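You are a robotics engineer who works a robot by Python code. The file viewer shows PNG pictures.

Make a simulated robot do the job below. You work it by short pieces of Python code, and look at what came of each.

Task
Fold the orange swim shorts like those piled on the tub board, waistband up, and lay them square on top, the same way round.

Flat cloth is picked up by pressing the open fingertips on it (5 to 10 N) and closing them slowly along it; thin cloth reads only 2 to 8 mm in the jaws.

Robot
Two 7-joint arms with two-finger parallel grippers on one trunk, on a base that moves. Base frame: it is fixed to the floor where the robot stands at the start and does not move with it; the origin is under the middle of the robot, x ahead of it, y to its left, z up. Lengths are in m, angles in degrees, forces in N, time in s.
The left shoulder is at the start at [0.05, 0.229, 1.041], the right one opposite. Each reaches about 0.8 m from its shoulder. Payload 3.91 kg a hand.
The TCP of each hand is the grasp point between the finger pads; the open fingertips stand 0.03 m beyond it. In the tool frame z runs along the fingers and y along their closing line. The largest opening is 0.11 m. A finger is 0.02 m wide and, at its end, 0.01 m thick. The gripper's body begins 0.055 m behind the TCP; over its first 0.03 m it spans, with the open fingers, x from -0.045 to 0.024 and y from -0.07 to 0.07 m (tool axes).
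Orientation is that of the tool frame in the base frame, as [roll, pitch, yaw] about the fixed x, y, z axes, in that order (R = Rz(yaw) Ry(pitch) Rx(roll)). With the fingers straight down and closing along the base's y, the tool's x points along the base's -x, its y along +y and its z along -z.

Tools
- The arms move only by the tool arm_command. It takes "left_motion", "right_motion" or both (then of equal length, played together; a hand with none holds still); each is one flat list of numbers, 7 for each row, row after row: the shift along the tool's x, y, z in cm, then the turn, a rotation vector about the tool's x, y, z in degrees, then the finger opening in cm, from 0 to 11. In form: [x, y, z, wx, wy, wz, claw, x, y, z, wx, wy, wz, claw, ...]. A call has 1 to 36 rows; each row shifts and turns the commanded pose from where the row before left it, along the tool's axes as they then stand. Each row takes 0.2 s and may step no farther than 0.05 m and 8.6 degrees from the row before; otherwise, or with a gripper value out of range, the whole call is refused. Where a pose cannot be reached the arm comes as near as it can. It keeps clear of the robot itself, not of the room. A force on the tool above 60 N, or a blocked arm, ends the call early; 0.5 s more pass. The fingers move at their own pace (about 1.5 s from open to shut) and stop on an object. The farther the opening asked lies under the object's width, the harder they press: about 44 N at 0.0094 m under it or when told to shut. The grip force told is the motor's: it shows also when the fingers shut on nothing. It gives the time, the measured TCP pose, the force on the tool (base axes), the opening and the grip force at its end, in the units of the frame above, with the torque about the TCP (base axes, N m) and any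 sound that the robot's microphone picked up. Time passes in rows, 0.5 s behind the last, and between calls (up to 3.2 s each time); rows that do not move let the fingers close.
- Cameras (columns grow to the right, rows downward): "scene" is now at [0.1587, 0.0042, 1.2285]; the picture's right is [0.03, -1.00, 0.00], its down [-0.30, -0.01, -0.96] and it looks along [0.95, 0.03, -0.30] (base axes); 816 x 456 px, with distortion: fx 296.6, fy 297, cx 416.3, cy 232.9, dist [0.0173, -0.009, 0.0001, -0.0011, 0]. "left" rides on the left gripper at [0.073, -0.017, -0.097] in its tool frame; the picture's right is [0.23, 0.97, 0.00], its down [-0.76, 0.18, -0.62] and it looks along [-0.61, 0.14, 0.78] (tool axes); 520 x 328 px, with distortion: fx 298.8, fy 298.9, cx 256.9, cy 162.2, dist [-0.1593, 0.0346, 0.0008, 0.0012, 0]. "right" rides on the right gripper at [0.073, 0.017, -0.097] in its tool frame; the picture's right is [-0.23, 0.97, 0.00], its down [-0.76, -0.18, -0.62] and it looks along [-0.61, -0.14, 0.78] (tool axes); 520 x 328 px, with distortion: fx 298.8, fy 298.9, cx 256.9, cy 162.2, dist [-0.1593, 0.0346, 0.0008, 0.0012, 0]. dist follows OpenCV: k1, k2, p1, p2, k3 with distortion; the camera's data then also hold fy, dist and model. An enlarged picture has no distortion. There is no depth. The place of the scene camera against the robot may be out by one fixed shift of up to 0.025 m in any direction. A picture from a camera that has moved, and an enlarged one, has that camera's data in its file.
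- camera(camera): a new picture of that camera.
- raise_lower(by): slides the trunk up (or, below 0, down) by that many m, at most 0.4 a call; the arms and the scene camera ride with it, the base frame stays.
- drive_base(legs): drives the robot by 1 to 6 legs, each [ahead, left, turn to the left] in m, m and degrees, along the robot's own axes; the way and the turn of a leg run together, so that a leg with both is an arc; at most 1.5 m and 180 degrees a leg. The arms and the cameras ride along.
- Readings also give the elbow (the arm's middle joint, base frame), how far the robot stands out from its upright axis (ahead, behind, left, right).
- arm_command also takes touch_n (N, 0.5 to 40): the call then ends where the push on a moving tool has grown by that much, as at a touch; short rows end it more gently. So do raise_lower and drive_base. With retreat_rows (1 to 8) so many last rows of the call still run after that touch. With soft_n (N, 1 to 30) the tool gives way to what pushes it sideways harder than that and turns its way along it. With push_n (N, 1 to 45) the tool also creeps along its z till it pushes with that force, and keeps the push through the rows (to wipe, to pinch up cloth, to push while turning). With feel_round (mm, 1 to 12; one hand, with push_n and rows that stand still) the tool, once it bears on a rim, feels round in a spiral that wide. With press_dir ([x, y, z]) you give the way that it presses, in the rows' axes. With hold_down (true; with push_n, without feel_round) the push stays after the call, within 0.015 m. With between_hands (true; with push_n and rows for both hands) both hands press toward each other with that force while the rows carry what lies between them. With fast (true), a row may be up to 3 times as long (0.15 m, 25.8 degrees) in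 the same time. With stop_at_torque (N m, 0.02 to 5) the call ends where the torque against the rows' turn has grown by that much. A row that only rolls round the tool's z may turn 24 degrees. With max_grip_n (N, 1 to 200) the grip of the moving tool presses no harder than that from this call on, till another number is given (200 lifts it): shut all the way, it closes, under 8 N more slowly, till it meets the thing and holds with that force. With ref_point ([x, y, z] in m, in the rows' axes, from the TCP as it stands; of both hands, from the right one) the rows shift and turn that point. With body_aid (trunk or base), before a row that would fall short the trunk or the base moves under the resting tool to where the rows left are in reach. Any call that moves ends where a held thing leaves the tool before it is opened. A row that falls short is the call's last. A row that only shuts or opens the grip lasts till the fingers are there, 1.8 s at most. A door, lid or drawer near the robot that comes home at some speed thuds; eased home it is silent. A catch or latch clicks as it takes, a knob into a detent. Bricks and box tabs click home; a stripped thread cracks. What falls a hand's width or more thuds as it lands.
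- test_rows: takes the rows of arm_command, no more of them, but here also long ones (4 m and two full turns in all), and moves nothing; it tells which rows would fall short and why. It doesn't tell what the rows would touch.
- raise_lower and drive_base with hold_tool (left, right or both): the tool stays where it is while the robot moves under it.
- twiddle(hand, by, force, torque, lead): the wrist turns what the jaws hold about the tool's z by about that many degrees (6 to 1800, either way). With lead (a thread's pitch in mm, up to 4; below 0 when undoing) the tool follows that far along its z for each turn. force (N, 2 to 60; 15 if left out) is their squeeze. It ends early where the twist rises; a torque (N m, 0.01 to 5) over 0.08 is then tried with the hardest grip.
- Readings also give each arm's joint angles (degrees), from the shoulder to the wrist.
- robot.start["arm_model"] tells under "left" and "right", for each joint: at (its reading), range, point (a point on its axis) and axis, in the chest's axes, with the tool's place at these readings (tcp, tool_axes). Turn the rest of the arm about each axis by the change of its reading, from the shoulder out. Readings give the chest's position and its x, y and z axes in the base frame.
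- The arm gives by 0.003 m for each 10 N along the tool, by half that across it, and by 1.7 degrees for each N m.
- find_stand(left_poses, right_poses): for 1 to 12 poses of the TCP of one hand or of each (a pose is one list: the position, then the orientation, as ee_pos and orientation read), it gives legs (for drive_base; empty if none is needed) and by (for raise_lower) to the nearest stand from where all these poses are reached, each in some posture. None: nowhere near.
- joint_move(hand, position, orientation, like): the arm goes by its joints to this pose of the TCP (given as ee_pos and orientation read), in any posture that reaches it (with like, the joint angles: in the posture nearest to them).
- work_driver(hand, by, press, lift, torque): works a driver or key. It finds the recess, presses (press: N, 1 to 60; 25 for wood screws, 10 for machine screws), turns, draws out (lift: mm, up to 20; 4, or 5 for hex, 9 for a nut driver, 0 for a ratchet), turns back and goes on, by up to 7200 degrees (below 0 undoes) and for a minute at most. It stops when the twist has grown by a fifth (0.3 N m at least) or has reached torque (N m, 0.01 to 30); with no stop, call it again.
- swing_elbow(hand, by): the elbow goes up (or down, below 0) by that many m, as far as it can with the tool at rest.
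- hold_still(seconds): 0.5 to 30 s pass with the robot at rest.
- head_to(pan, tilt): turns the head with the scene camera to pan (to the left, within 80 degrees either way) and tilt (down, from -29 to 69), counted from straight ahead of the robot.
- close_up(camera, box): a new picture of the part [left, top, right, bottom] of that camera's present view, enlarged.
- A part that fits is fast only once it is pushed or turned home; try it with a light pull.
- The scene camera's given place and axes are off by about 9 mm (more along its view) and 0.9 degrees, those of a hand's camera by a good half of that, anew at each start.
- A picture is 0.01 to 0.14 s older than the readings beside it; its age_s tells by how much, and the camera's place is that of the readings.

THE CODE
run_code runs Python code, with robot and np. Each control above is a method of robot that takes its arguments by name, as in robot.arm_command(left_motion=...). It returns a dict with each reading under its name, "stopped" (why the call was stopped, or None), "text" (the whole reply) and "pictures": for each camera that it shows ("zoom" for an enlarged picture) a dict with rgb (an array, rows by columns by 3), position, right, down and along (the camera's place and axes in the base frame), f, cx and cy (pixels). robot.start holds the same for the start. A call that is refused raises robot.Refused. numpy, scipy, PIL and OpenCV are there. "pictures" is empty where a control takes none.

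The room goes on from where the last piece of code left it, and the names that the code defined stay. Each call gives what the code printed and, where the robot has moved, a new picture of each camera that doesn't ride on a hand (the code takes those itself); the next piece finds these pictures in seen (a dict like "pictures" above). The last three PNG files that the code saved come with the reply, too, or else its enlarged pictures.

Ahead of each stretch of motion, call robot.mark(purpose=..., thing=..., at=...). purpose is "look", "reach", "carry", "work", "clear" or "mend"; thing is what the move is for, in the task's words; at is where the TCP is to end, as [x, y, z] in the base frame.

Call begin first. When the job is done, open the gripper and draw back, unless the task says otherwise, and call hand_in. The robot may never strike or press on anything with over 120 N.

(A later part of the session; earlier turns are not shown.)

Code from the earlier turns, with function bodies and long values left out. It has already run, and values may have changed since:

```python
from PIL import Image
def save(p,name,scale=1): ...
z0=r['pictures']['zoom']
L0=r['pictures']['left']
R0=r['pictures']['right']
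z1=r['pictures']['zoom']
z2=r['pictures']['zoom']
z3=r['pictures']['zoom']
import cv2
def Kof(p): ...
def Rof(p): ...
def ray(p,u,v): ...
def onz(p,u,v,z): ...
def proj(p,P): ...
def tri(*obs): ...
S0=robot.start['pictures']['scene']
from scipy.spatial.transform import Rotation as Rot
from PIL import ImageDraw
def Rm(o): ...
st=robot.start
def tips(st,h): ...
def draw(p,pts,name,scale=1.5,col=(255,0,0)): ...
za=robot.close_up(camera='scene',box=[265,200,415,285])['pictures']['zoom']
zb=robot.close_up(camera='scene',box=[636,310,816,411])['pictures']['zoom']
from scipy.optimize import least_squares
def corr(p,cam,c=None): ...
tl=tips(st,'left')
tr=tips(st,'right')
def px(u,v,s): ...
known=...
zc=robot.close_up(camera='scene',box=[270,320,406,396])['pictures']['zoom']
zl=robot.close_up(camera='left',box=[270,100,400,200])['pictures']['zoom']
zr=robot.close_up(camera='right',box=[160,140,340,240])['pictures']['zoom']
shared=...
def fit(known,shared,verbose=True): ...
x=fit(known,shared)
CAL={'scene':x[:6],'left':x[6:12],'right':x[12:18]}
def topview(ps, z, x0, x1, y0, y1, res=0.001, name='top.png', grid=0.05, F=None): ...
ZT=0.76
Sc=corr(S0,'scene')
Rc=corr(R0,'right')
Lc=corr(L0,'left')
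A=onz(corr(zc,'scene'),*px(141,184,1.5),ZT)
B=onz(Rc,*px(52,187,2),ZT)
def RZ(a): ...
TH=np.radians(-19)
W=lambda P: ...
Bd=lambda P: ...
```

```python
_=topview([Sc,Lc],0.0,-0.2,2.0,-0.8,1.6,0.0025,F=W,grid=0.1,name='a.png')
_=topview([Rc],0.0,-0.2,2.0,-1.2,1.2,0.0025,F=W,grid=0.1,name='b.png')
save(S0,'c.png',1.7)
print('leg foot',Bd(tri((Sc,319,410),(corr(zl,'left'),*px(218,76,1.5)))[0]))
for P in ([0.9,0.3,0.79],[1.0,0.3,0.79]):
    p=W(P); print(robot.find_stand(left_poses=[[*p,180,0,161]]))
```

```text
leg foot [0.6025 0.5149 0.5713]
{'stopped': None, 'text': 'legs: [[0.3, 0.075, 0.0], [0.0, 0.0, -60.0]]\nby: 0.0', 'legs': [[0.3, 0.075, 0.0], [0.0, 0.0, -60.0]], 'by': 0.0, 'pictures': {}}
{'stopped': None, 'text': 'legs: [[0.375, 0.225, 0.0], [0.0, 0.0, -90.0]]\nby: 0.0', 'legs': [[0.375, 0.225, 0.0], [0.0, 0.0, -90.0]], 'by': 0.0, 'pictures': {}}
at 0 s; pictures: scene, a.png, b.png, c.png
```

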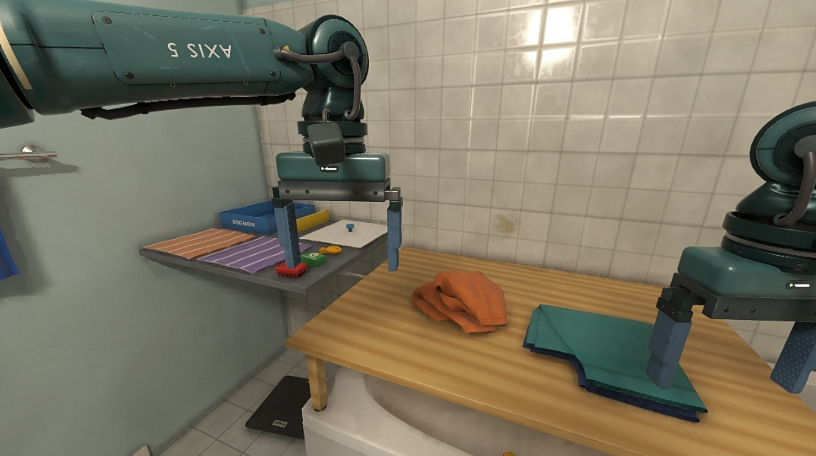

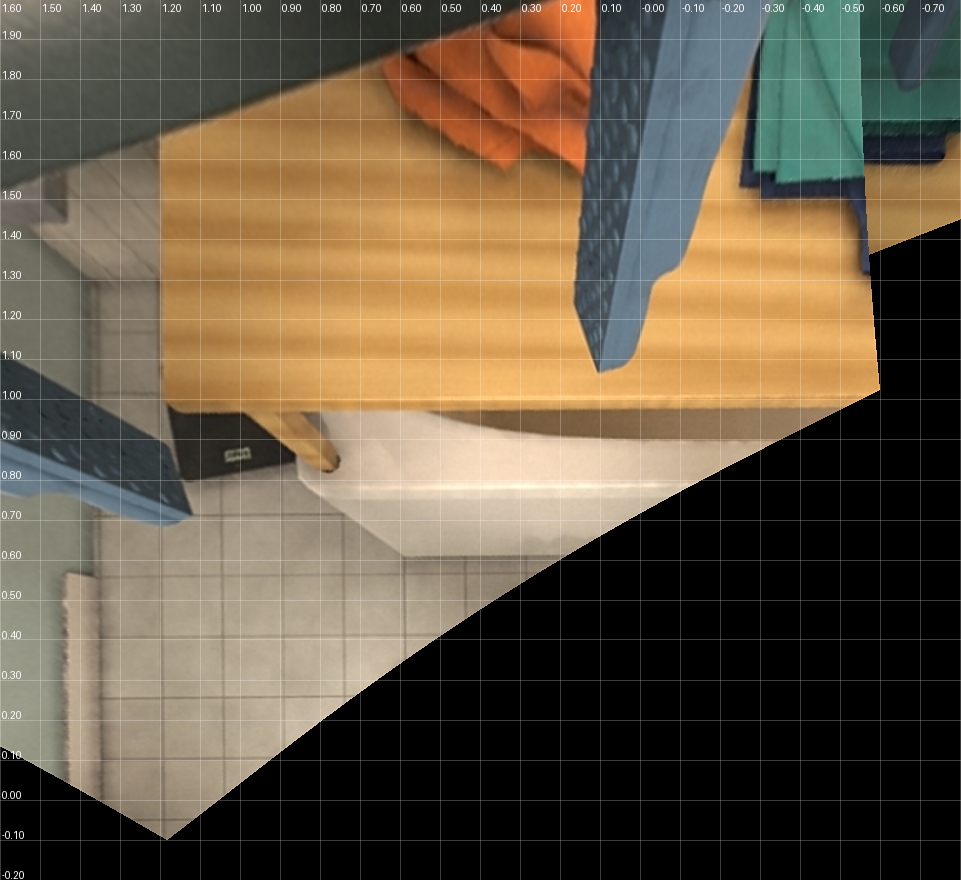

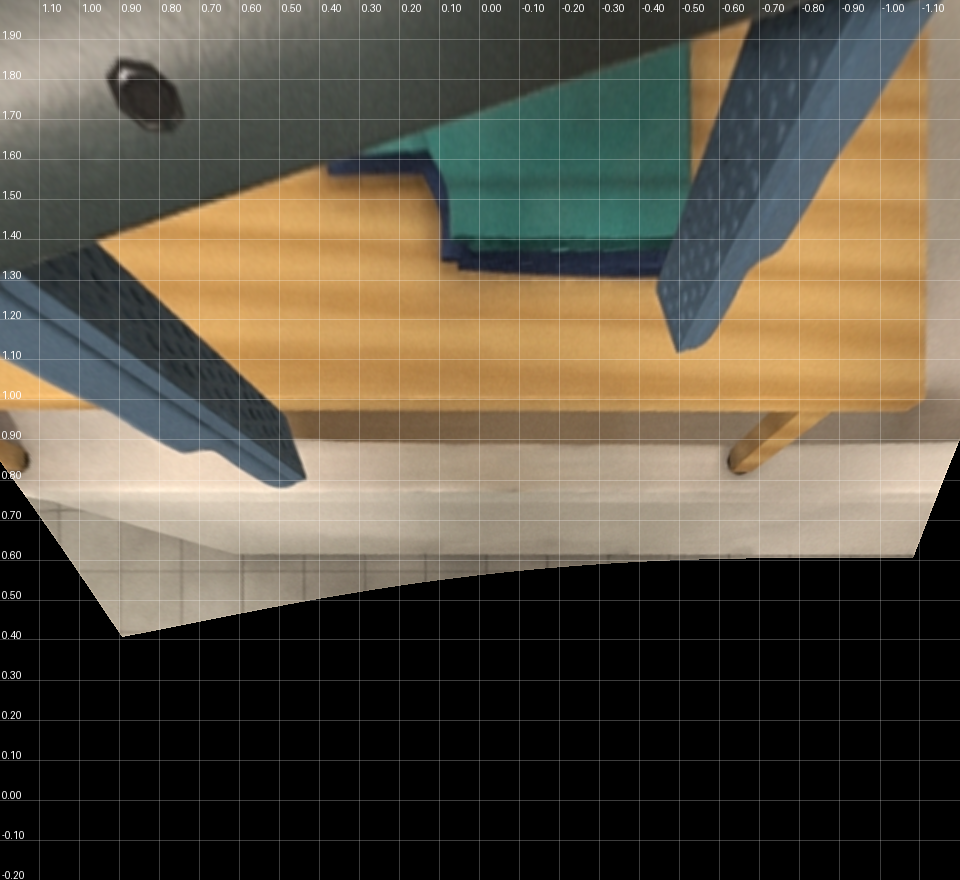

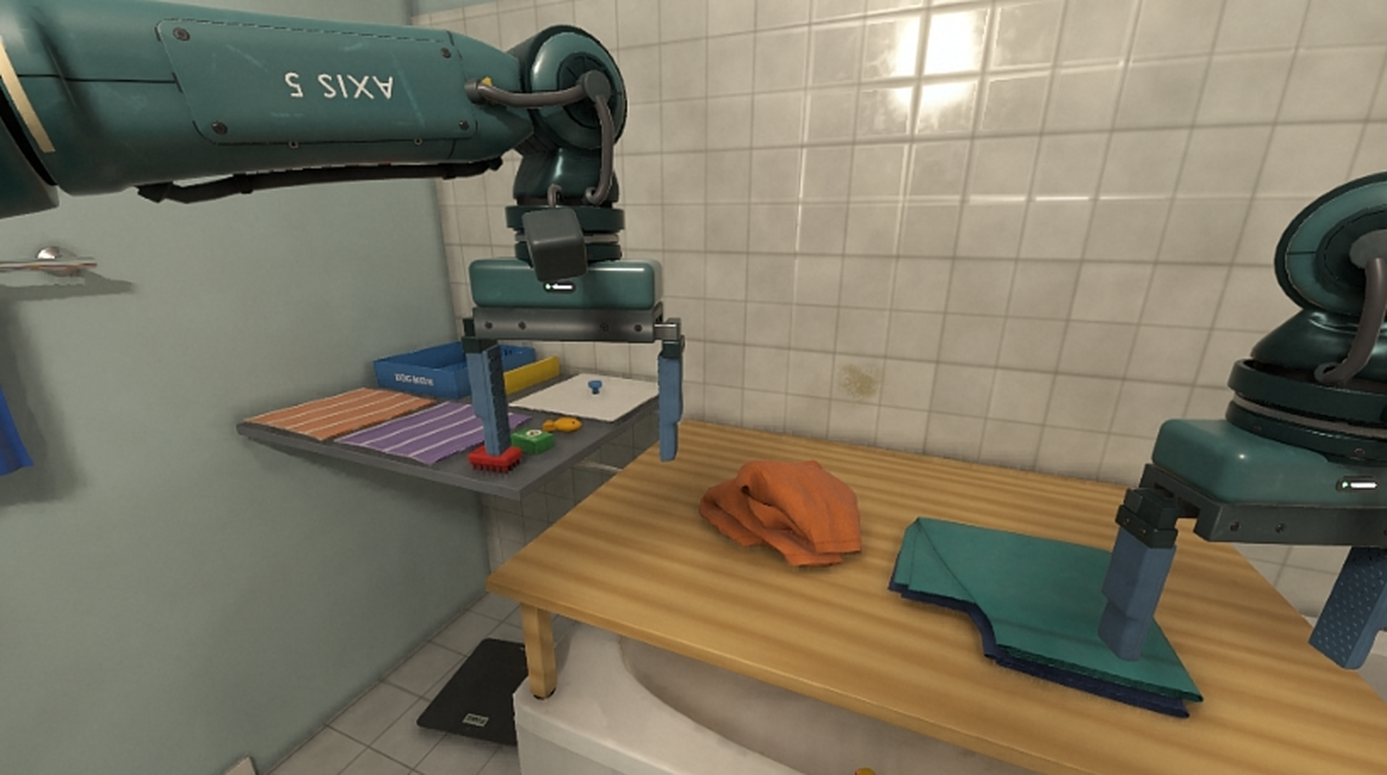

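```python
robot.mark(purpose='look',thing='tub board and the floor before it',at=list(st['left_ee_pos']))
r=robot.head_to(pan=0,tilt=55); print(r['text'])
st=r
```

```text
t: 1.4
left_ee_pos: [0.4865, 0.1259, 1.1132]
left_orientation: [-179.8, 0.2, -179.7]
left_ft_force: [0.1, 0.0, -0.1]
left_moment: [0.0, 0.02, 0.0]
left_opening: 0.11
left_gripper_force: 0.1
left_joint angles: [135.4, 20.7, -115.2, 71.4, -48.6, 98.1, -135.5]
left_elbow: [0.2639, 0.3221, 1.2459]
right_ee_pos: [0.4042, -0.2597, 1.0398]
right_orientation: [179.5, 0.3, 179.9]
right_ft_force: [0.1, 0.0, 0.0]
right_moment: [0.0, 0.01, 0.0]
right_opening: 0.11
right_gripper_force: 0.0
right_joint angles: [-24.1, 136.0, 38.7, 105.3, -48.7, 83.9, -141.7]
right_elbow: [0.159, -0.4361, 1.246]
trunk travel left (down, up): [-0.261, 0.242]
robot x, y, heading: [-0.0003, -0.0002, 0.1]
stands out: [0.53, 0.3, 0.4, 0.51]
chest position: [-0.0001, 0.0001, 1.0414]
chest axes: [[1.0, 0.0, 0.0], [0.0, 1.0, 0.0], [0.0, 0.0, 1.0]]
head pan, tilt: [0.1, 54.9]
at 1 s; pictures: scene
```

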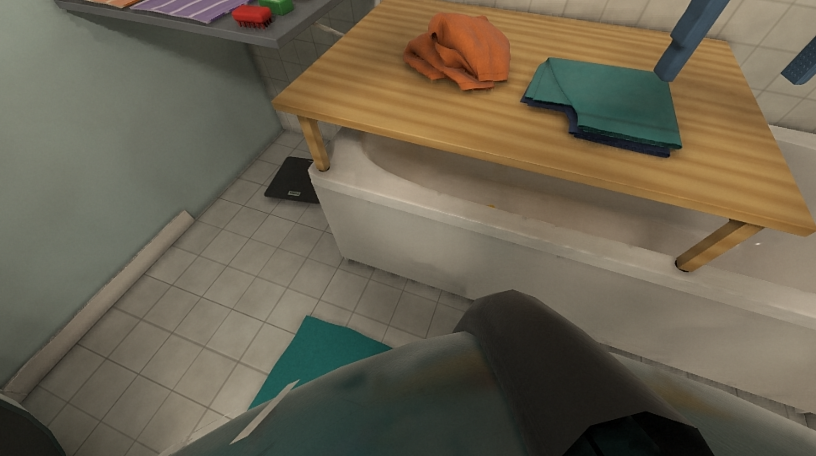

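```python
S1=seen['scene']; print({k:v for k,v in S1.items() if k!='rgb'})
z=robot.close_up(camera='scene',box=[200,280,440,420])['pictures']['zoom']; save(z,'a.png',1.5)
S1c=corr(S1,'scene')
for zz in (0,0.2,0.3,0.4): print(zz,[np.round(onz(S1c,u,v,zz),3) for u,v in ((308,317),(390,347),(252,402))])
_=topview([S1c],0.0,-0.2,1.4,-0.8,1.6,0.0025,F=W,grid=0.1,name='b.png')
z4=robot.close_up(camera='scene',box=[390,0,530,100])['pictures']['zoom']; save(z4,'c.png',1.5)
```

```text
{'position': array([0.1232, 0.0001, 1.1522]), 'right': array([ 0.0011, -1.    ,  0.    ]), 'down': array([-0.8185, -0.0009, -0.5745]), 'along': array([ 0.5745,  0.0007, -0.8185]), 'f': 296.6, 'cx': 416.3, 'cy': 232.9, 'fy': 297.0, 'dist': array([ 0.0173, -0.009 ,  0.0001, -0.0011,  0.    ]), 'model': 'radial', 'age_s': 0.038}
0 [array([ 0.515,  0.457, -0.   ]), array([0.407, 0.125, 0.   ]), array([0.223, 0.579, 0.   ])]
0.2 [array([0.448, 0.381, 0.2  ]), array([0.358, 0.107, 0.2  ]), array([0.206, 0.482, 0.2  ])]
0.3 [array([0.414, 0.343, 0.3  ]), array([0.334, 0.098, 0.3  ]), array([0.198, 0.433, 0.3  ])]
0.4 [array([0.381, 0.305, 0.4  ]), array([0.31 , 0.089, 0.4  ]), array([0.189, 0.385, 0.4  ])]
at 1 s; pictures: a.png, b.png, c.png
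```

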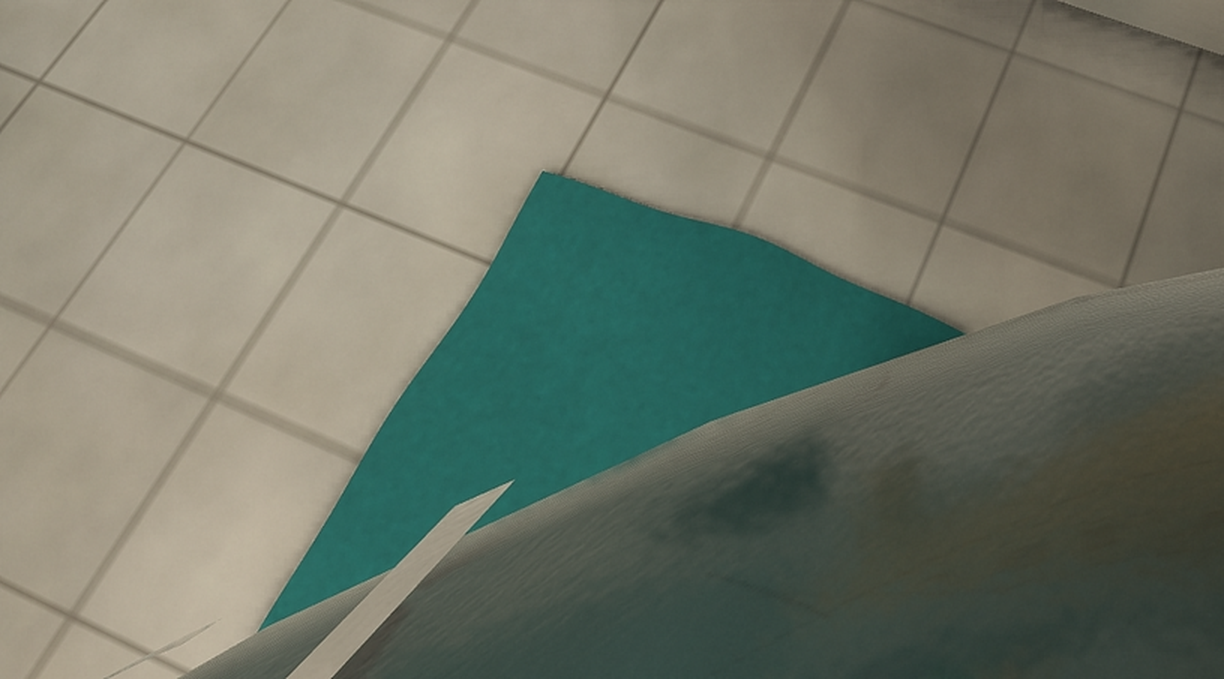

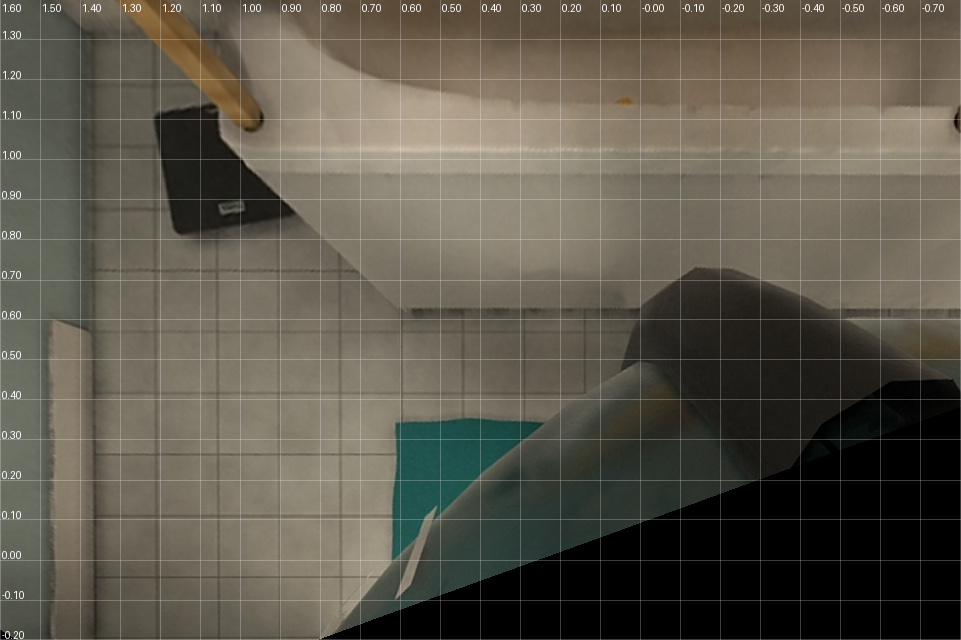

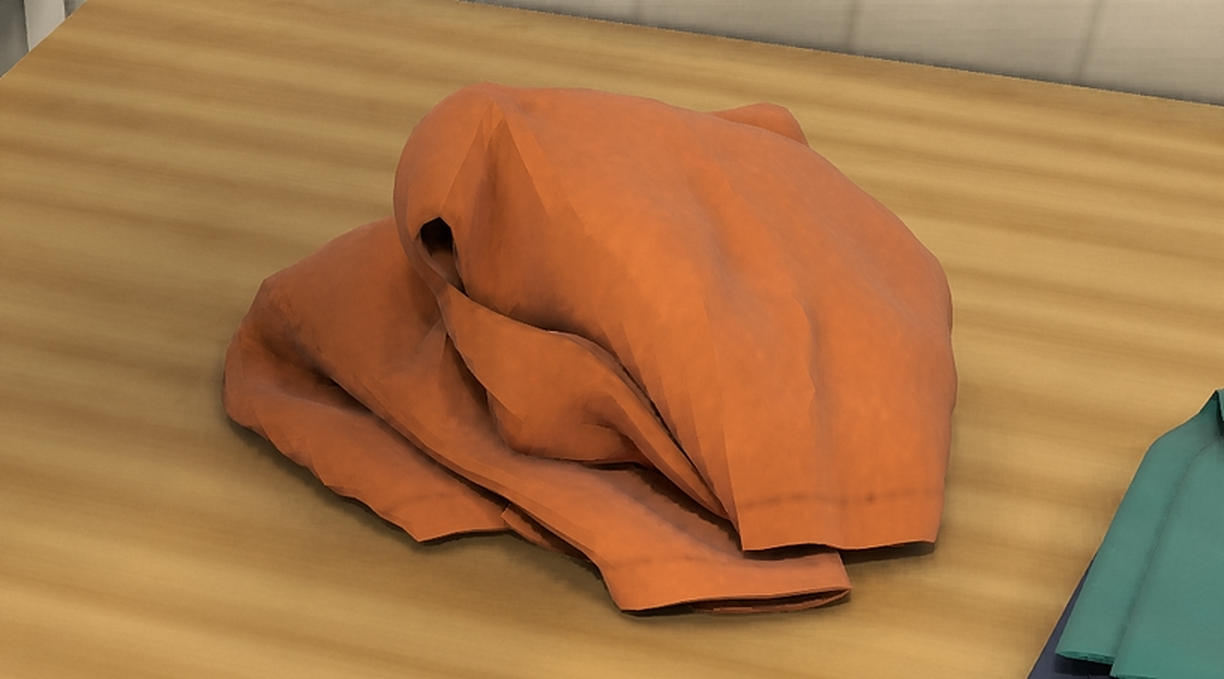

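```python
def pose_b(s):
    x,y,h=s['robot x, y, heading']; p=Bd([x,y,0]); return p[0],p[1],h+19
def leg_to(s,bx,by,bh=0):
    x,y,h=s['robot x, y, heading']; T=W([bx,by,0]); d=T-np.array([x,y,0]); th=np.radians(bh-19-h)
    v=RZ(-np.radians(h)-th/2)@d/np.sinc(th/2/np.pi)
    return [float(v[0]),float(v[1]),float(np.degrees(th))]
def show(s):
    for h in ('left','right'):
        R=RZ(-TH)@Rm(s[h+'_orientation'])
        print(h,'p',np.round(Bd(s[h+'_ee_pos']),3),'z',np.round(R[:,2],2),'y',np.round(R[:,1],2),'F',s[h+'_ft_force'],'open',s[h+'_opening'],'grip',s[h+'_gripper_force'],'q',s[h+'_joint angles'],'elb',np.round(Bd(s[h+'_elbow']),2))
    print('t',s['t'],'base',np.round(pose_b(s),3),'chest z',s['chest position'][2],'stopped',s['stopped'])
    extra=[l for l in s['text'].split('\n') if not l.startswith(('t:','left_','right_','trunk travel','robot x','stands out','chest ','head pan'))]
    if extra: print(extra)
leg=leg_to(st,0.23,0.28); print(leg)
robot.mark(purpose='reach',thing='orange swim shorts',at=list(W([0.72,0.40,1.11])))
st=robot.drive_base(legs=[leg]); show(st)
st=robot.head_to(pan=0,tilt=40); print(st['stands out'])
```

```text
[0.27480051898964625, 0.2393137403530282, -19.1]
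left p [0.713 0.404 1.113] z [ 0. -0. -1.] y [-0.  1. -0.] F [-0.1, 0.2, -0.3] open 0.11 grip 0.0 q [135.4, 20.7, -115.2, 71.4, -48.6, 98.1, -135.5] elb [0.49 0.6  1.25]
right p [0.63  0.018 1.04 ] z [ 0.01  0.01 -1.  ] y [0.   1.   0.01] F [-0.1, 0.0, 0.2] open 0.11 grip 0.0 q [-24.1, 136.0, 38.7, 105.3, -48.7, 83.9, -141.7] elb [ 0.38 -0.16  1.25]
t 4.2 base [ 0.228  0.281 -0.2  ] chest z 1.0412 stopped None
[0.53, 0.3, 0.4, 0.51]
at 5 s; pictures: scene
```

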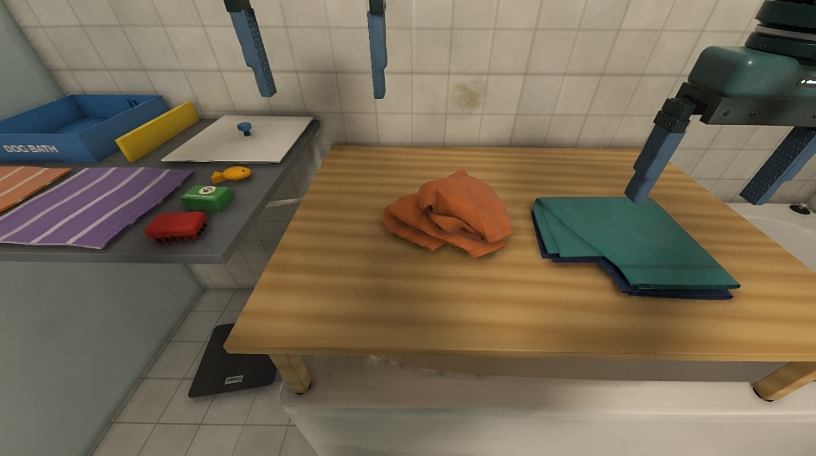

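```python
S2=seen['scene']; print({k:v for k,v in S2.items() if k!='rgb'})
z5=robot.close_up(camera='scene',box=[370,160,540,265])['pictures']['zoom']; save(z5,'a.png',1.7)
L2=robot.camera(camera='left')['pictures']['left']; R2=robot.camera(camera='right')['pictures']['right']
def save180(p,name,s=2):
    im=Image.fromarray(p['rgb'][::-1,::-1]); im.resize((int(im.width*s),int(im.height*s)),Image.LANCZOS).save(name)
save(L2,'b.png',2); save(R2,'c.png',2)
```

```text
{'position': array([0.4408, 0.1432, 1.1795]), 'right': array([-0.3262, -0.9453,  0.    ]), 'down': array([-0.6077,  0.2097, -0.766 ]), 'along': array([ 0.7241, -0.2499, -0.6428]), 'f': 296.6, 'cx': 416.3, 'cy': 232.9, 'fy': 297.0, 'dist': array([ 0.0173, -0.009 ,  0.0001, -0.0011,  0.    ]), 'model': 'radial', 'age_s': 0.036}
at 5 s; pictures: a.png, b.png, c.png
```

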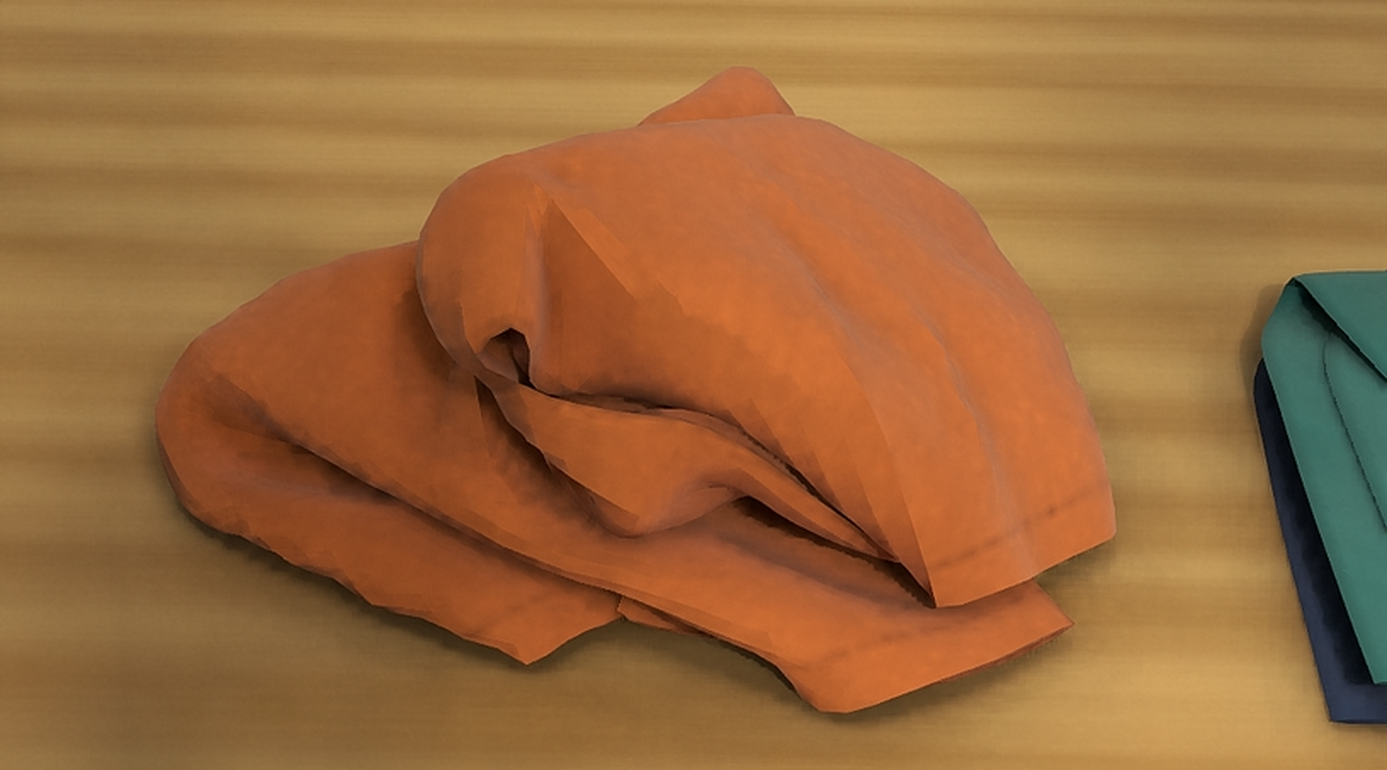

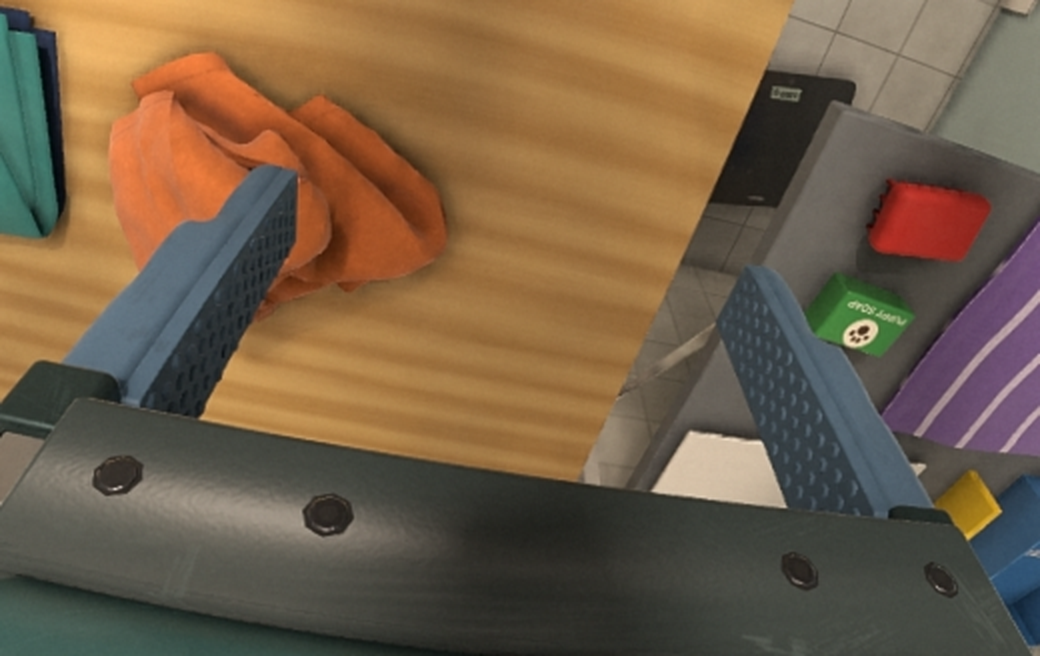

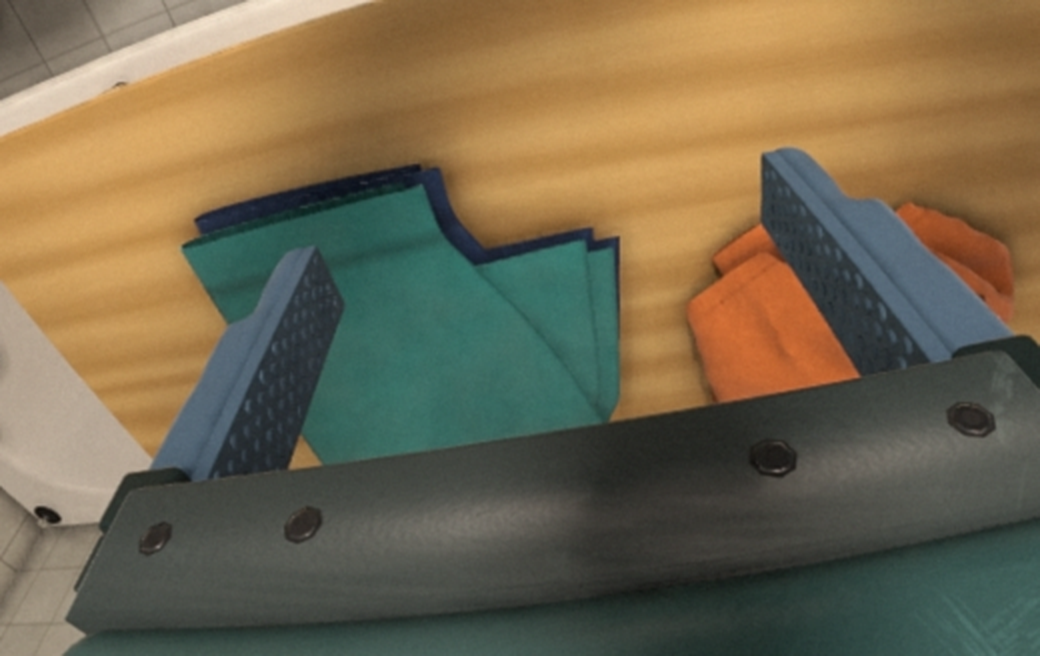

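```python
z6=robot.close_up(camera='scene',box=[410,205,520,267])['pictures']['zoom']; save(z6,'a.png',1.7)
zl2=robot.close_up(camera='left',box=[40,15,240,170])['pictures']['zoom']; save180(zl2,'b.png',2.3)
zr2=robot.close_up(camera='right',box=[330,85,520,210])['pictures']['zoom']; save180(zr2,'c.png',2.3)
```

```text
at 5 s; pictures: a.png, b.png, c.png
```

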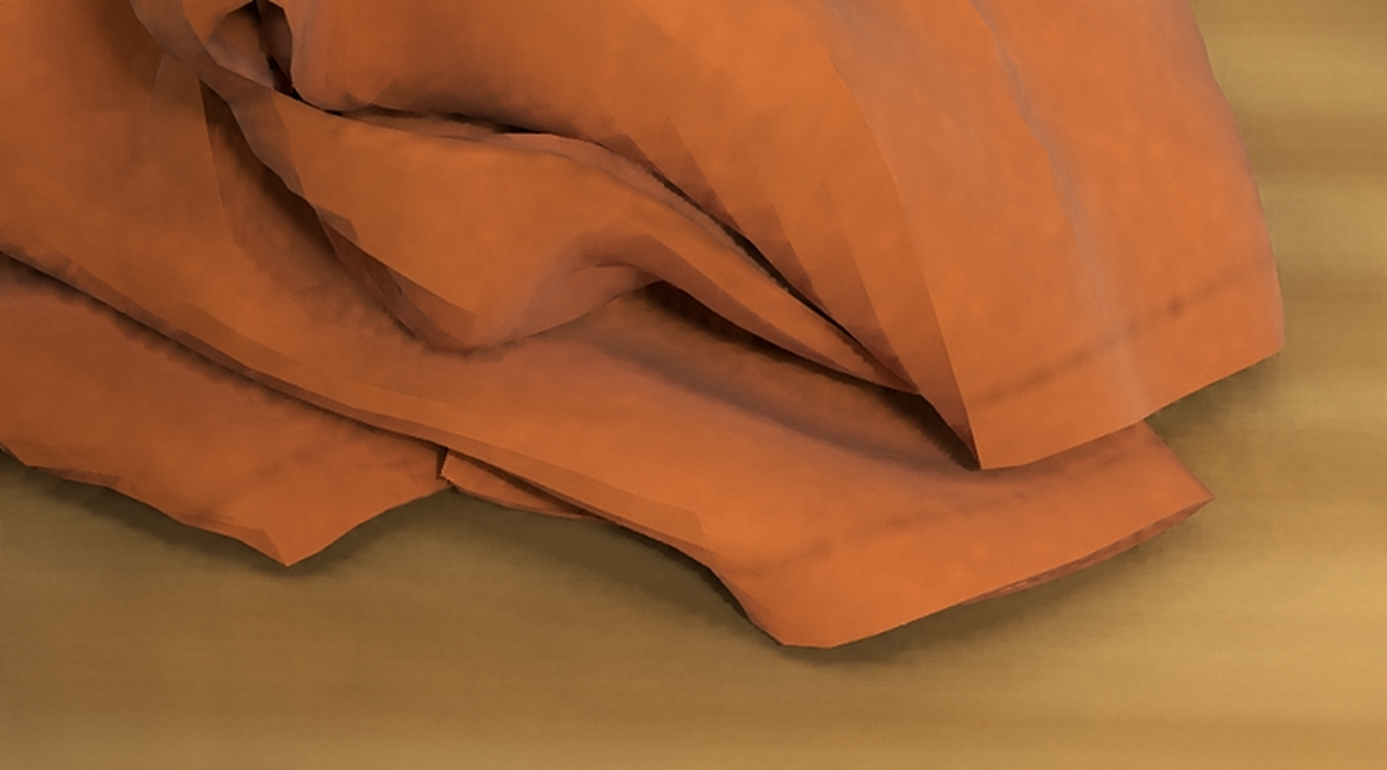

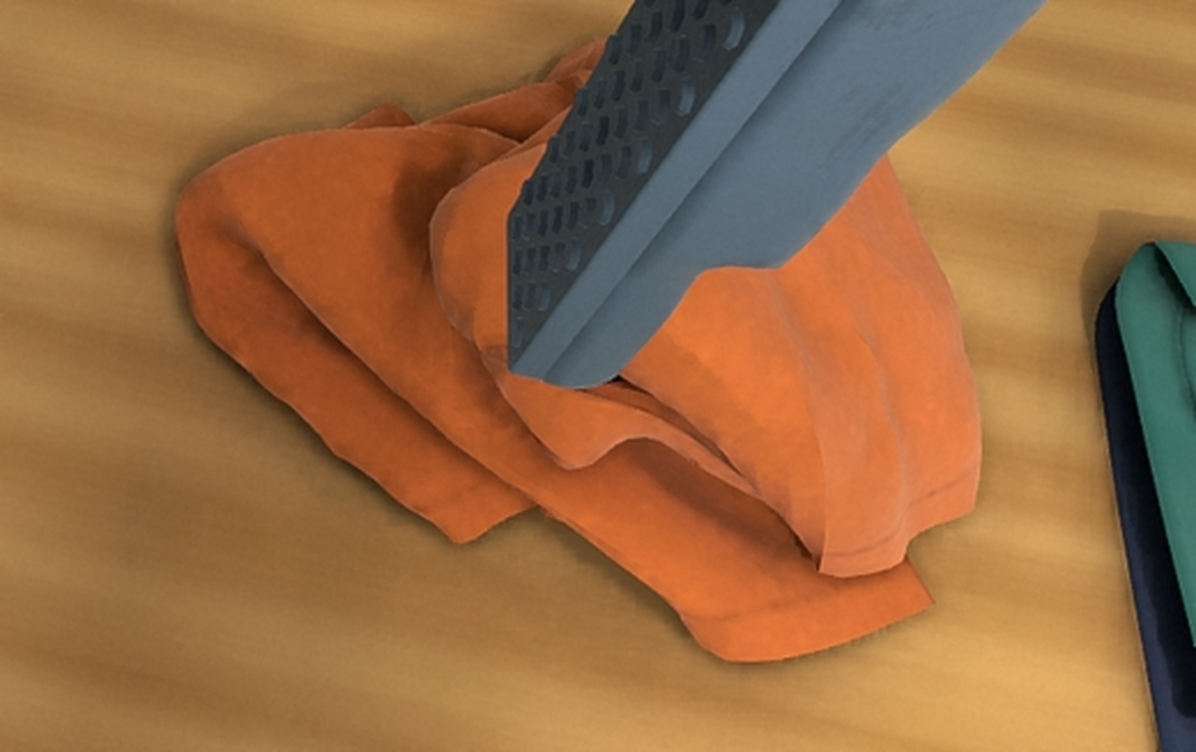

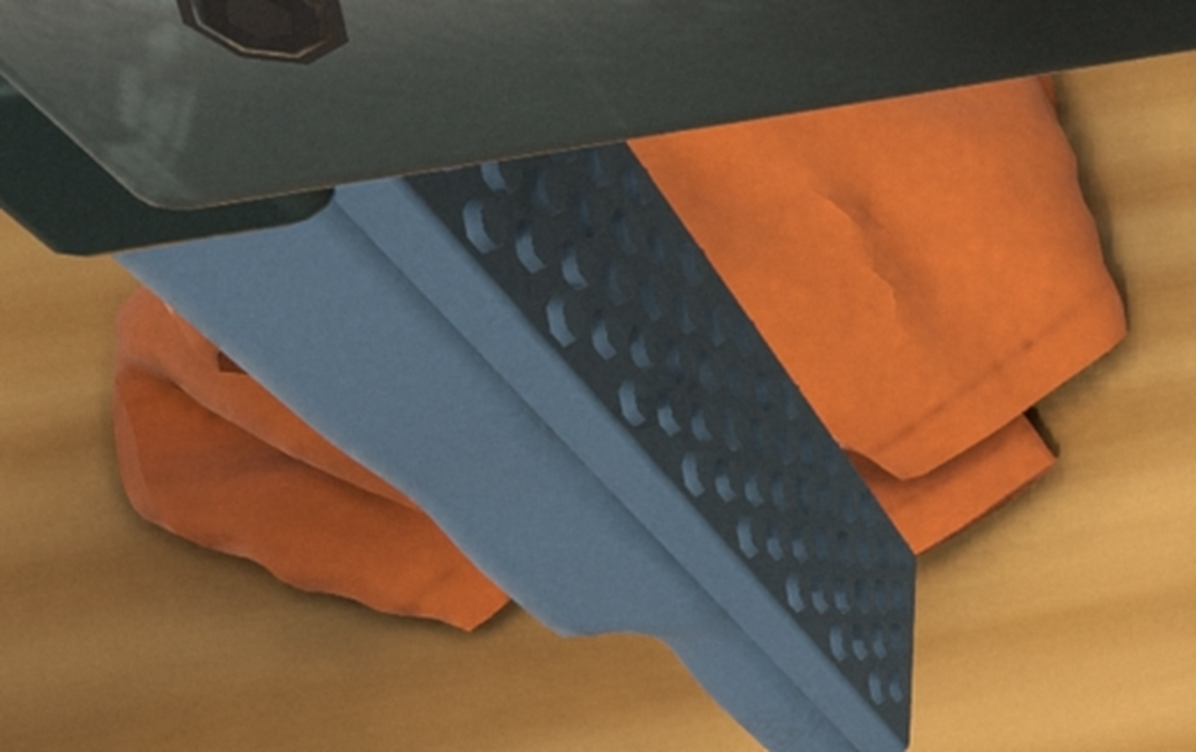

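```python
def corr(p,cam,c=None):
    c=CAL[cam] if c is None else c
    q=dict(p); R=Rof(p)
    if cam=='scene':
        rt=R[0]; fw=np.array([-rt[1],rt[0],0.]); fw/=np.linalg.norm(fw); lf=np.array([-fw[1],fw[0],0.])
        q['position']=np.array(p['position'])+c[0]*fw+c[1]*lf+np.array([0,0,c[2]])
    else:
        q['position']=np.array(p['position'])+R.T@c[:3]
    q['right'],q['down'],q['along']=Rot.from_rotvec(c[3:6]).as_matrix()@R
    return q
def px(u,v,s): return np.array([u/s-0.5,v/s-0.5])
def px180(p,u,v,s):
    h,w=p['rgb'].shape[:2]; a=px(u,v,s); return np.array([w-1-a[0],h-1-a[1]])
new=[[('scene',z6,px(288,567,1.7)),('left',zl2,px180(zl2,460,544,2.3)),('right',zr2,px180(zr2,472,631,2.3))],
[('scene',z6,px(1213,497,1.7)),('left',zl2,px180(zl2,935,602,2.3)),('right',zr2,px180(zr2,1057,461,2.3))],
[('scene',z6,px(1283,345,1.7)),('left',zl2,px180(zl2,975,511,2.3)),('right',zr2,px180(zr2,1127,333,2.3))],
[('scene',z6,px(980,468,1.7)),('left',zl2,px180(zl2,820,570,2.3))],
[('scene',z6,px(790,645,1.7)),('left',zl2,px180(zl2,720,659,2.3))]]
shared2=shared+new
x=fit(known,shared2)
CAL={'scene':x[:6],'left':x[6:12],'right':x[12:18]}
print(Bd(x[18:].reshape(-1,3)))
zp=robot.close_up(camera='scene',box=[520,180,760,315])['pictures']['zoom']; save(zp,'a.png',1.7)
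zrp=robot.close_up(camera='right',box=[80,70,330,235])['pictures']['zoom']; save180(zrp,'b.png',2.3)
_=topview([corr(p,'scene') for p in (S2,zp,z5)],ZT,0.5,1.35,-0.5,0.75,0.001,F=W,name='c.png')
```

```text
[[ 0.0042  0.0184  0.0021  0.0077  0.0127  0.0121]
 [-0.0018 -0.0034  0.0023  0.0016  0.0031  0.002 ]
 [-0.0058  0.0016  0.0006  0.0012 -0.0024 -0.0006]]
[[ 0.7467  0.3603  0.7682]
 [ 0.7436 -0.2145  0.7679]
 [ 0.6474 -0.2787  0.7691]
 [ 0.6472 -0.2901  0.7845]
 [ 0.6405 -0.3011  0.7814]
 [ 0.6415 -0.2901  0.7649]
 [ 0.7669 -0.2046  0.7601]
 [ 0.7654 -0.2114  0.7736]
 [ 0.752  -0.2187  0.7597]
 [ 0.8484 -0.0045  0.7681]
 [ 0.8143 -0.1522  0.7709]
 [ 0.8431 -0.1841  0.7711]
 [ 0.8262 -0.1149  0.7789]
 [ 0.8047 -0.0729  0.7732]]
[ 0.2  0.9  0.1  0.6  1.1  1.  -0.4 -0.9  0.6  0.2  0.4  0.3 -1.5  0.4  0.1  0.2 -0.3 -0.1 -0.   0.4  0.2 -0.2 -0.8 -0.2  0.4 -0.2  0.2  0.1 -0.6
 -0.3 -0.4 -1.   0.5  1.2 -0.3 -0.8 -0.1  0.7  0.3 -0.4  0.   0.1  0.1 -0.7 -0.4  0.8 -0.1 -0.  -0.1 -0.  -0.1 -0.6 -0.1 -0.5 -0.1 -0.3 -0.1 -0.3
 -0.  -0.2 -0.1 -0.2  0.1  0.4  0.2  0.4  0.1  0.3  0.1  0.3  0.1 -0.1  0.1 -0.1  0.  -0.   0.  -0.   0.1 -0.1  0.1 -0.1  0.1  0.4 -0.  -0.   0.1
  0.3 -0.2  0.5 -0.  -0.3  0.1  0.7  0.1  0.7 -0.5  1.3  0.3 -0.7 -0.1  0.1 -0.1  0.   0.6 -0.3  0.4 -0.1]
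[[ 0.5887  0.5838  0.7682]
 [ 0.7729  0.0393  0.7679]
 [ 0.7029 -0.0528  0.7691]
 [ 0.7064 -0.0635  0.7845]
 [ 0.7036 -0.0762  0.7814]
 [ 0.701  -0.0655  0.7649]
 [ 0.7917  0.0562  0.7601]
 [ 0.7925  0.0493  0.7736]
 [ 0.7822  0.0381  0.7597]
 [ 0.8037  0.272   0.7681]
 [ 0.8195  0.1212  0.7709]
 [ 0.8571  0.1005  0.7711]
 [ 0.8186  0.1604  0.7789]
 [ 0.7846  0.1931  0.7732]]
at 5 s; pictures: a.png, b.png, c.png
```

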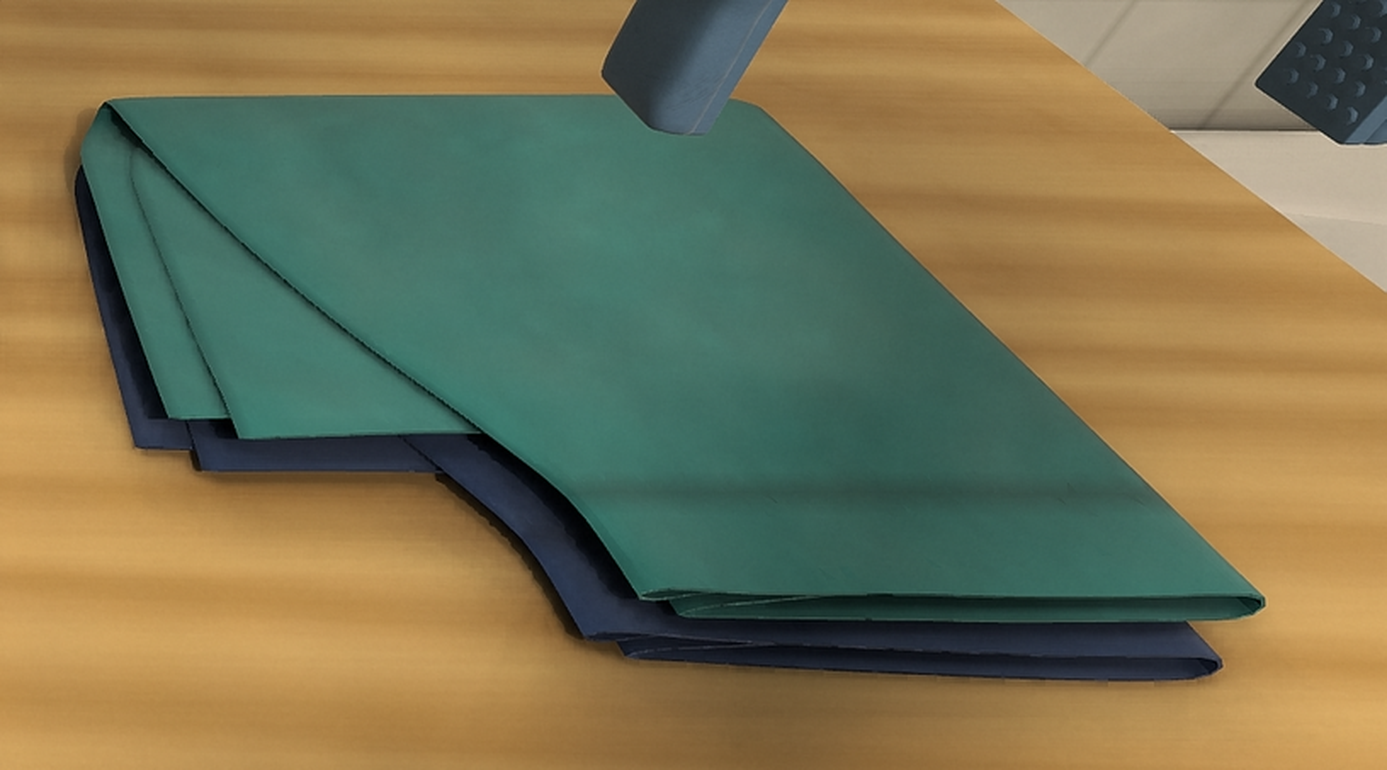

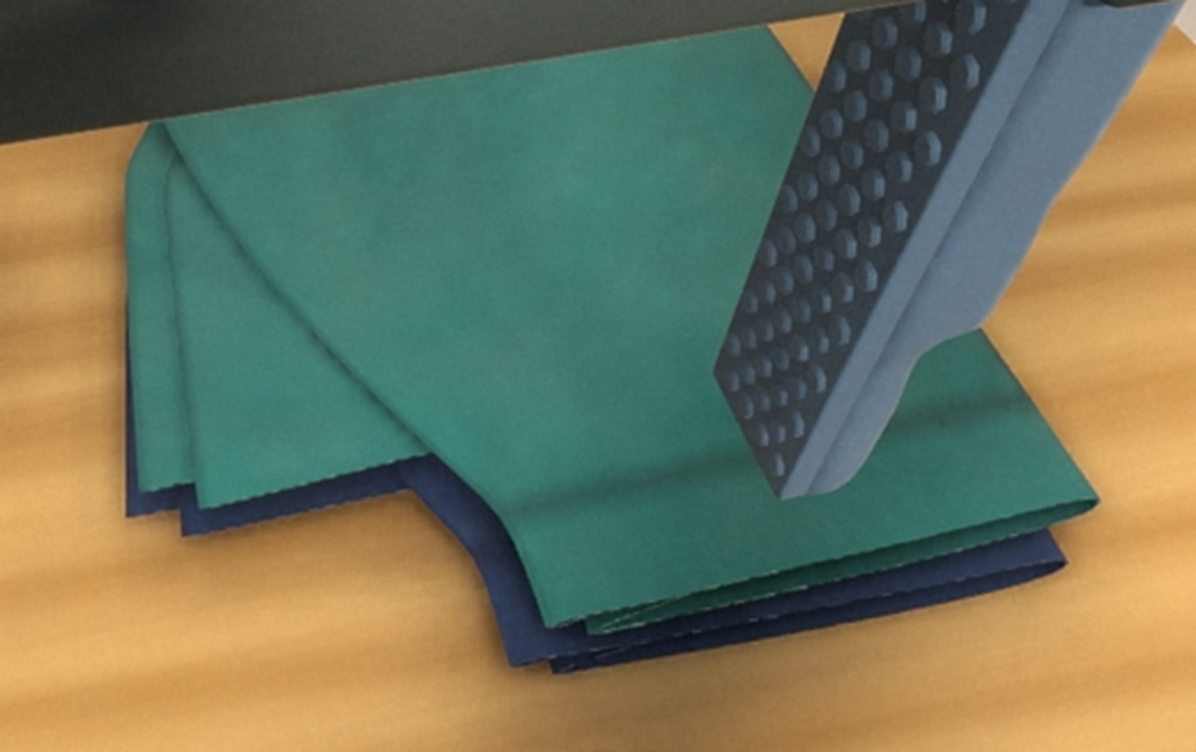

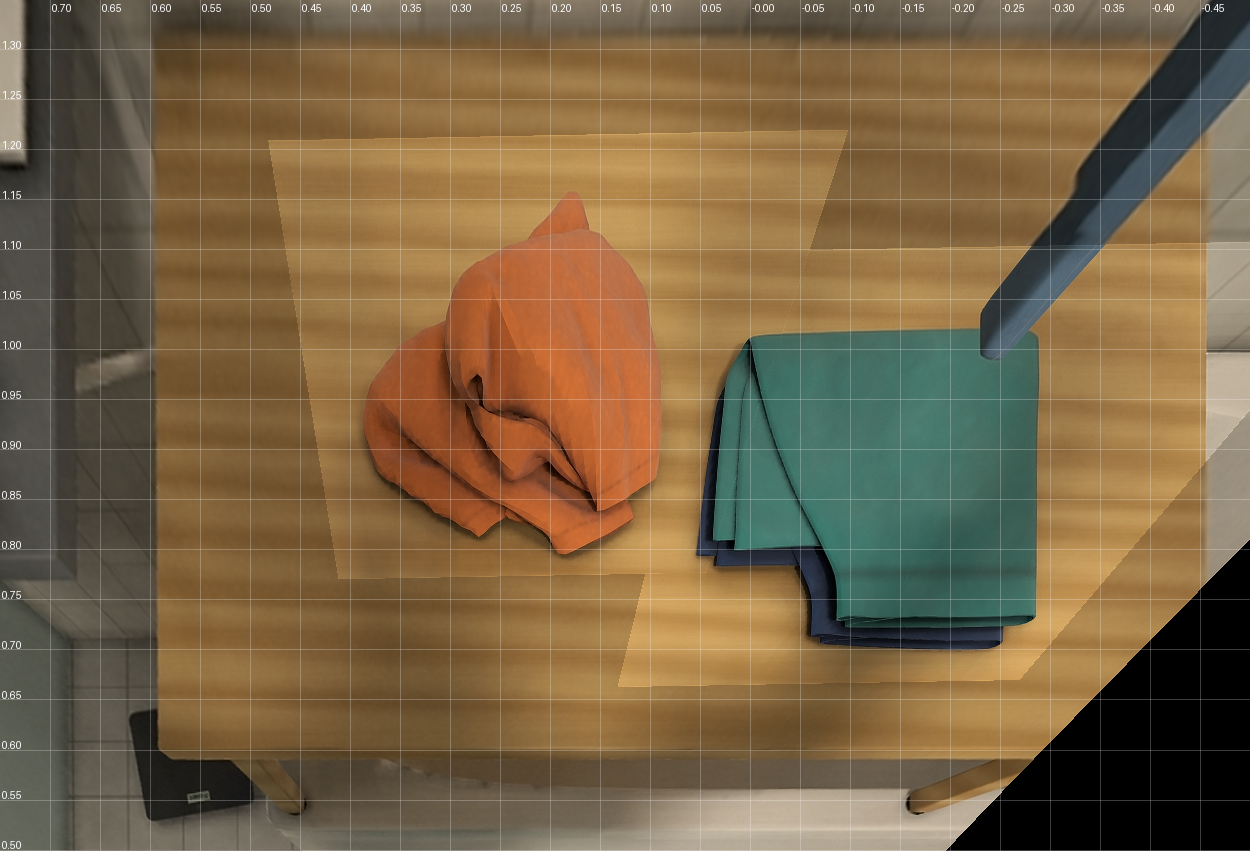

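```python
from scipy.spatial.transform import Slerp
from scipy.interpolate import PchipInterpolator
RB=RZ(TH)
def ori(az,tilt=0,taz=0):
    a=np.radians(az); x=np.array([np.cos(a),np.sin(a),0]); z=np.array([0,0,-1.]); R=np.stack([x,np.cross(z,x),z],1)
    t=np.radians(taz); ax=np.array([np.sin(t),-np.cos(t),0])
    return Rot.from_rotvec(ax*np.radians(tilt)).as_matrix()@R
def cur(h,s=None):
    s=s or st
    return Bd(s[h+'_ee_pos']), RB.T@Rm(s[h+'_orientation'])
OPEN={'left':11.0,'right':11.0}
def keys_path(h,keys,M=400,s=None):
    """keys: list of (pos|None,R|None,open|None); gives dense path over u in 0..len(keys)"""
    p,R=cur(h,s); P=[p]; Rs=[R]; O=[OPEN[h]]
    for k in keys:
        P.append(P[-1] if k[0] is None else np.array(k[0],float)); Rs.append(Rs[-1] if k[1] is None else k[1]); O.append(O[-1] if k[2] is None else k[2])
    u=np.arange(len(P)); 
    fp=PchipInterpolator(u,np.array(P)) if len(P)>2 else (lambda t: P[0]+np.outer(t,P[1]-P[0]))
    sl=Slerp(u,Rot.from_matrix(np.array(Rs)))
    return lambda t:(fp(t),sl(t),np.interp(t,u,O))
def plan(left=None,right=None,step=0.04,ang=8.0,dopen=1.6,ease=True,s=None,nmin=1):
    hs={h:k for h,k in (('left',left),('right',right)) if k}
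    n=len(next(iter(hs.values()))); assert all(len(k)==n for k in hs.values())
    f={h:keys_path(h,k,s=s) for h,k in hs.items()}
    t=np.linspace(0,n,200*n+1); c=np.full(len(t)-1,1e-6)
    for h in f:
        P,Rr,O=f[h](t)
        c=np.maximum(c,np.linalg.norm(np.diff(P,axis=0),axis=1)/step)
        c=np.maximum(c,np.degrees((Rr[:-1].inv()*Rr[1:]).magnitude())/ang)
        c=np.maximum(c,np.abs(np.diff(O))/dopen)
    S=np.concatenate([[0],np.cumsum(c)]); N=max(nmin,int(np.ceil(S[-1])))
    w=np.ones(N)
    if ease and N>=3: w=np.concatenate([[0.5],np.ones(N-1),[0.5]])
    tt=np.interp(np.concatenate([[0],np.cumsum(w)])/w.sum()*S[-1],S,t); tt[0]=0; tt[-1]=n
    out={}
    for h in f:
        P,Rr,O=f[h](tt); M=Rr.as_matrix(); rows=[]
        for i in range(1,len(tt)):
            rows.append([*(M[i-1].T@(P[i]-P[i-1])*100),*np.degrees(Rot.from_matrix(M[i-1].T@M[i]).as_rotvec()),float(np.clip(O[i],0,11))])
        out[h]=np.array(rows)
    return out
def flat(pl,a=0,b=None): return {h+'_motion':[float(round(v,4)) for v in r[a:b].ravel()] for h,r in pl.items()}
def test(pl):
    n=len(next(iter(pl.values())))
    q=pl
    if n>36:
        q={}
        for h,r in pl.items():
            rows=[]
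            for i in range(0,n,2):
                a=r[i]
                if i+1<n:
                    b=r[i+1]; Ra=Rot.from_rotvec(a[3:6],degrees=True)
                    a=np.array([*(a[:3]+Ra.apply(b[:3])),*(Ra*Rot.from_rotvec(b[3:6],degrees=True)).as_rotvec(degrees=True),b[6]])
                rows.append(a)
            q[h]=np.array(rows)
    print(n,'rows:',robot.test_rows(**flat(q))['text'])
def go(pl,quiet=False,**kw):
    global st
    n=len(next(iter(pl.values())))
    for a in range(0,n,36):
        st=robot.arm_command(**flat(pl,a,a+36),**kw)
        for h,r in pl.items(): OPEN[h]=float(r[min(a+36,n)-1][6])
        if st['stopped']: break
    if not quiet: show(st)
    return st
def mark(purpose,at,thing='orange swim shorts'): robot.mark(purpose=purpose,thing=thing,at=[float(v) for v in W(at)])
def pose6(p,R): return [*map(float,W(p)),*map(float,Rot.from_matrix(RB@R).as_euler('xyz',degrees=True))]
pl=plan(right=[([0.72,0.08,1.0],ori(105),None),([0.82,0.14,0.93],ori(33),5),([0.83,0.15,0.79],ori(33),5)])
test(pl)
for xx in (0.88,0.9,0.92,0.94,0.96):
    f=robot.find_stand(left_poses=[pose6([xx,0.51,0.80],ori(0))],right_poses=[pose6([xx,0.05,0.80],ori(0))]); print(xx,f['text'])
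```

```text
23 rows: right hand would fall short: row 13, 14, 15, 16, 17, 18, 19, 20, 21, 22, 23 (row 13: joint 1, 2 at its end (1 is at the shoulder); short by 0.016 m and 7.0 degrees; another posture of the arm reaches the last pose; with body_aid the robot looks for a place from which the rows are in reach)
0.88 legs: None
by: None
0.9 legs: None
by: None
0.92 legs: None
by: None
0.94 legs: None
by: None
0.96 legs: None
by: None
at 5 s; pictures: scene
```

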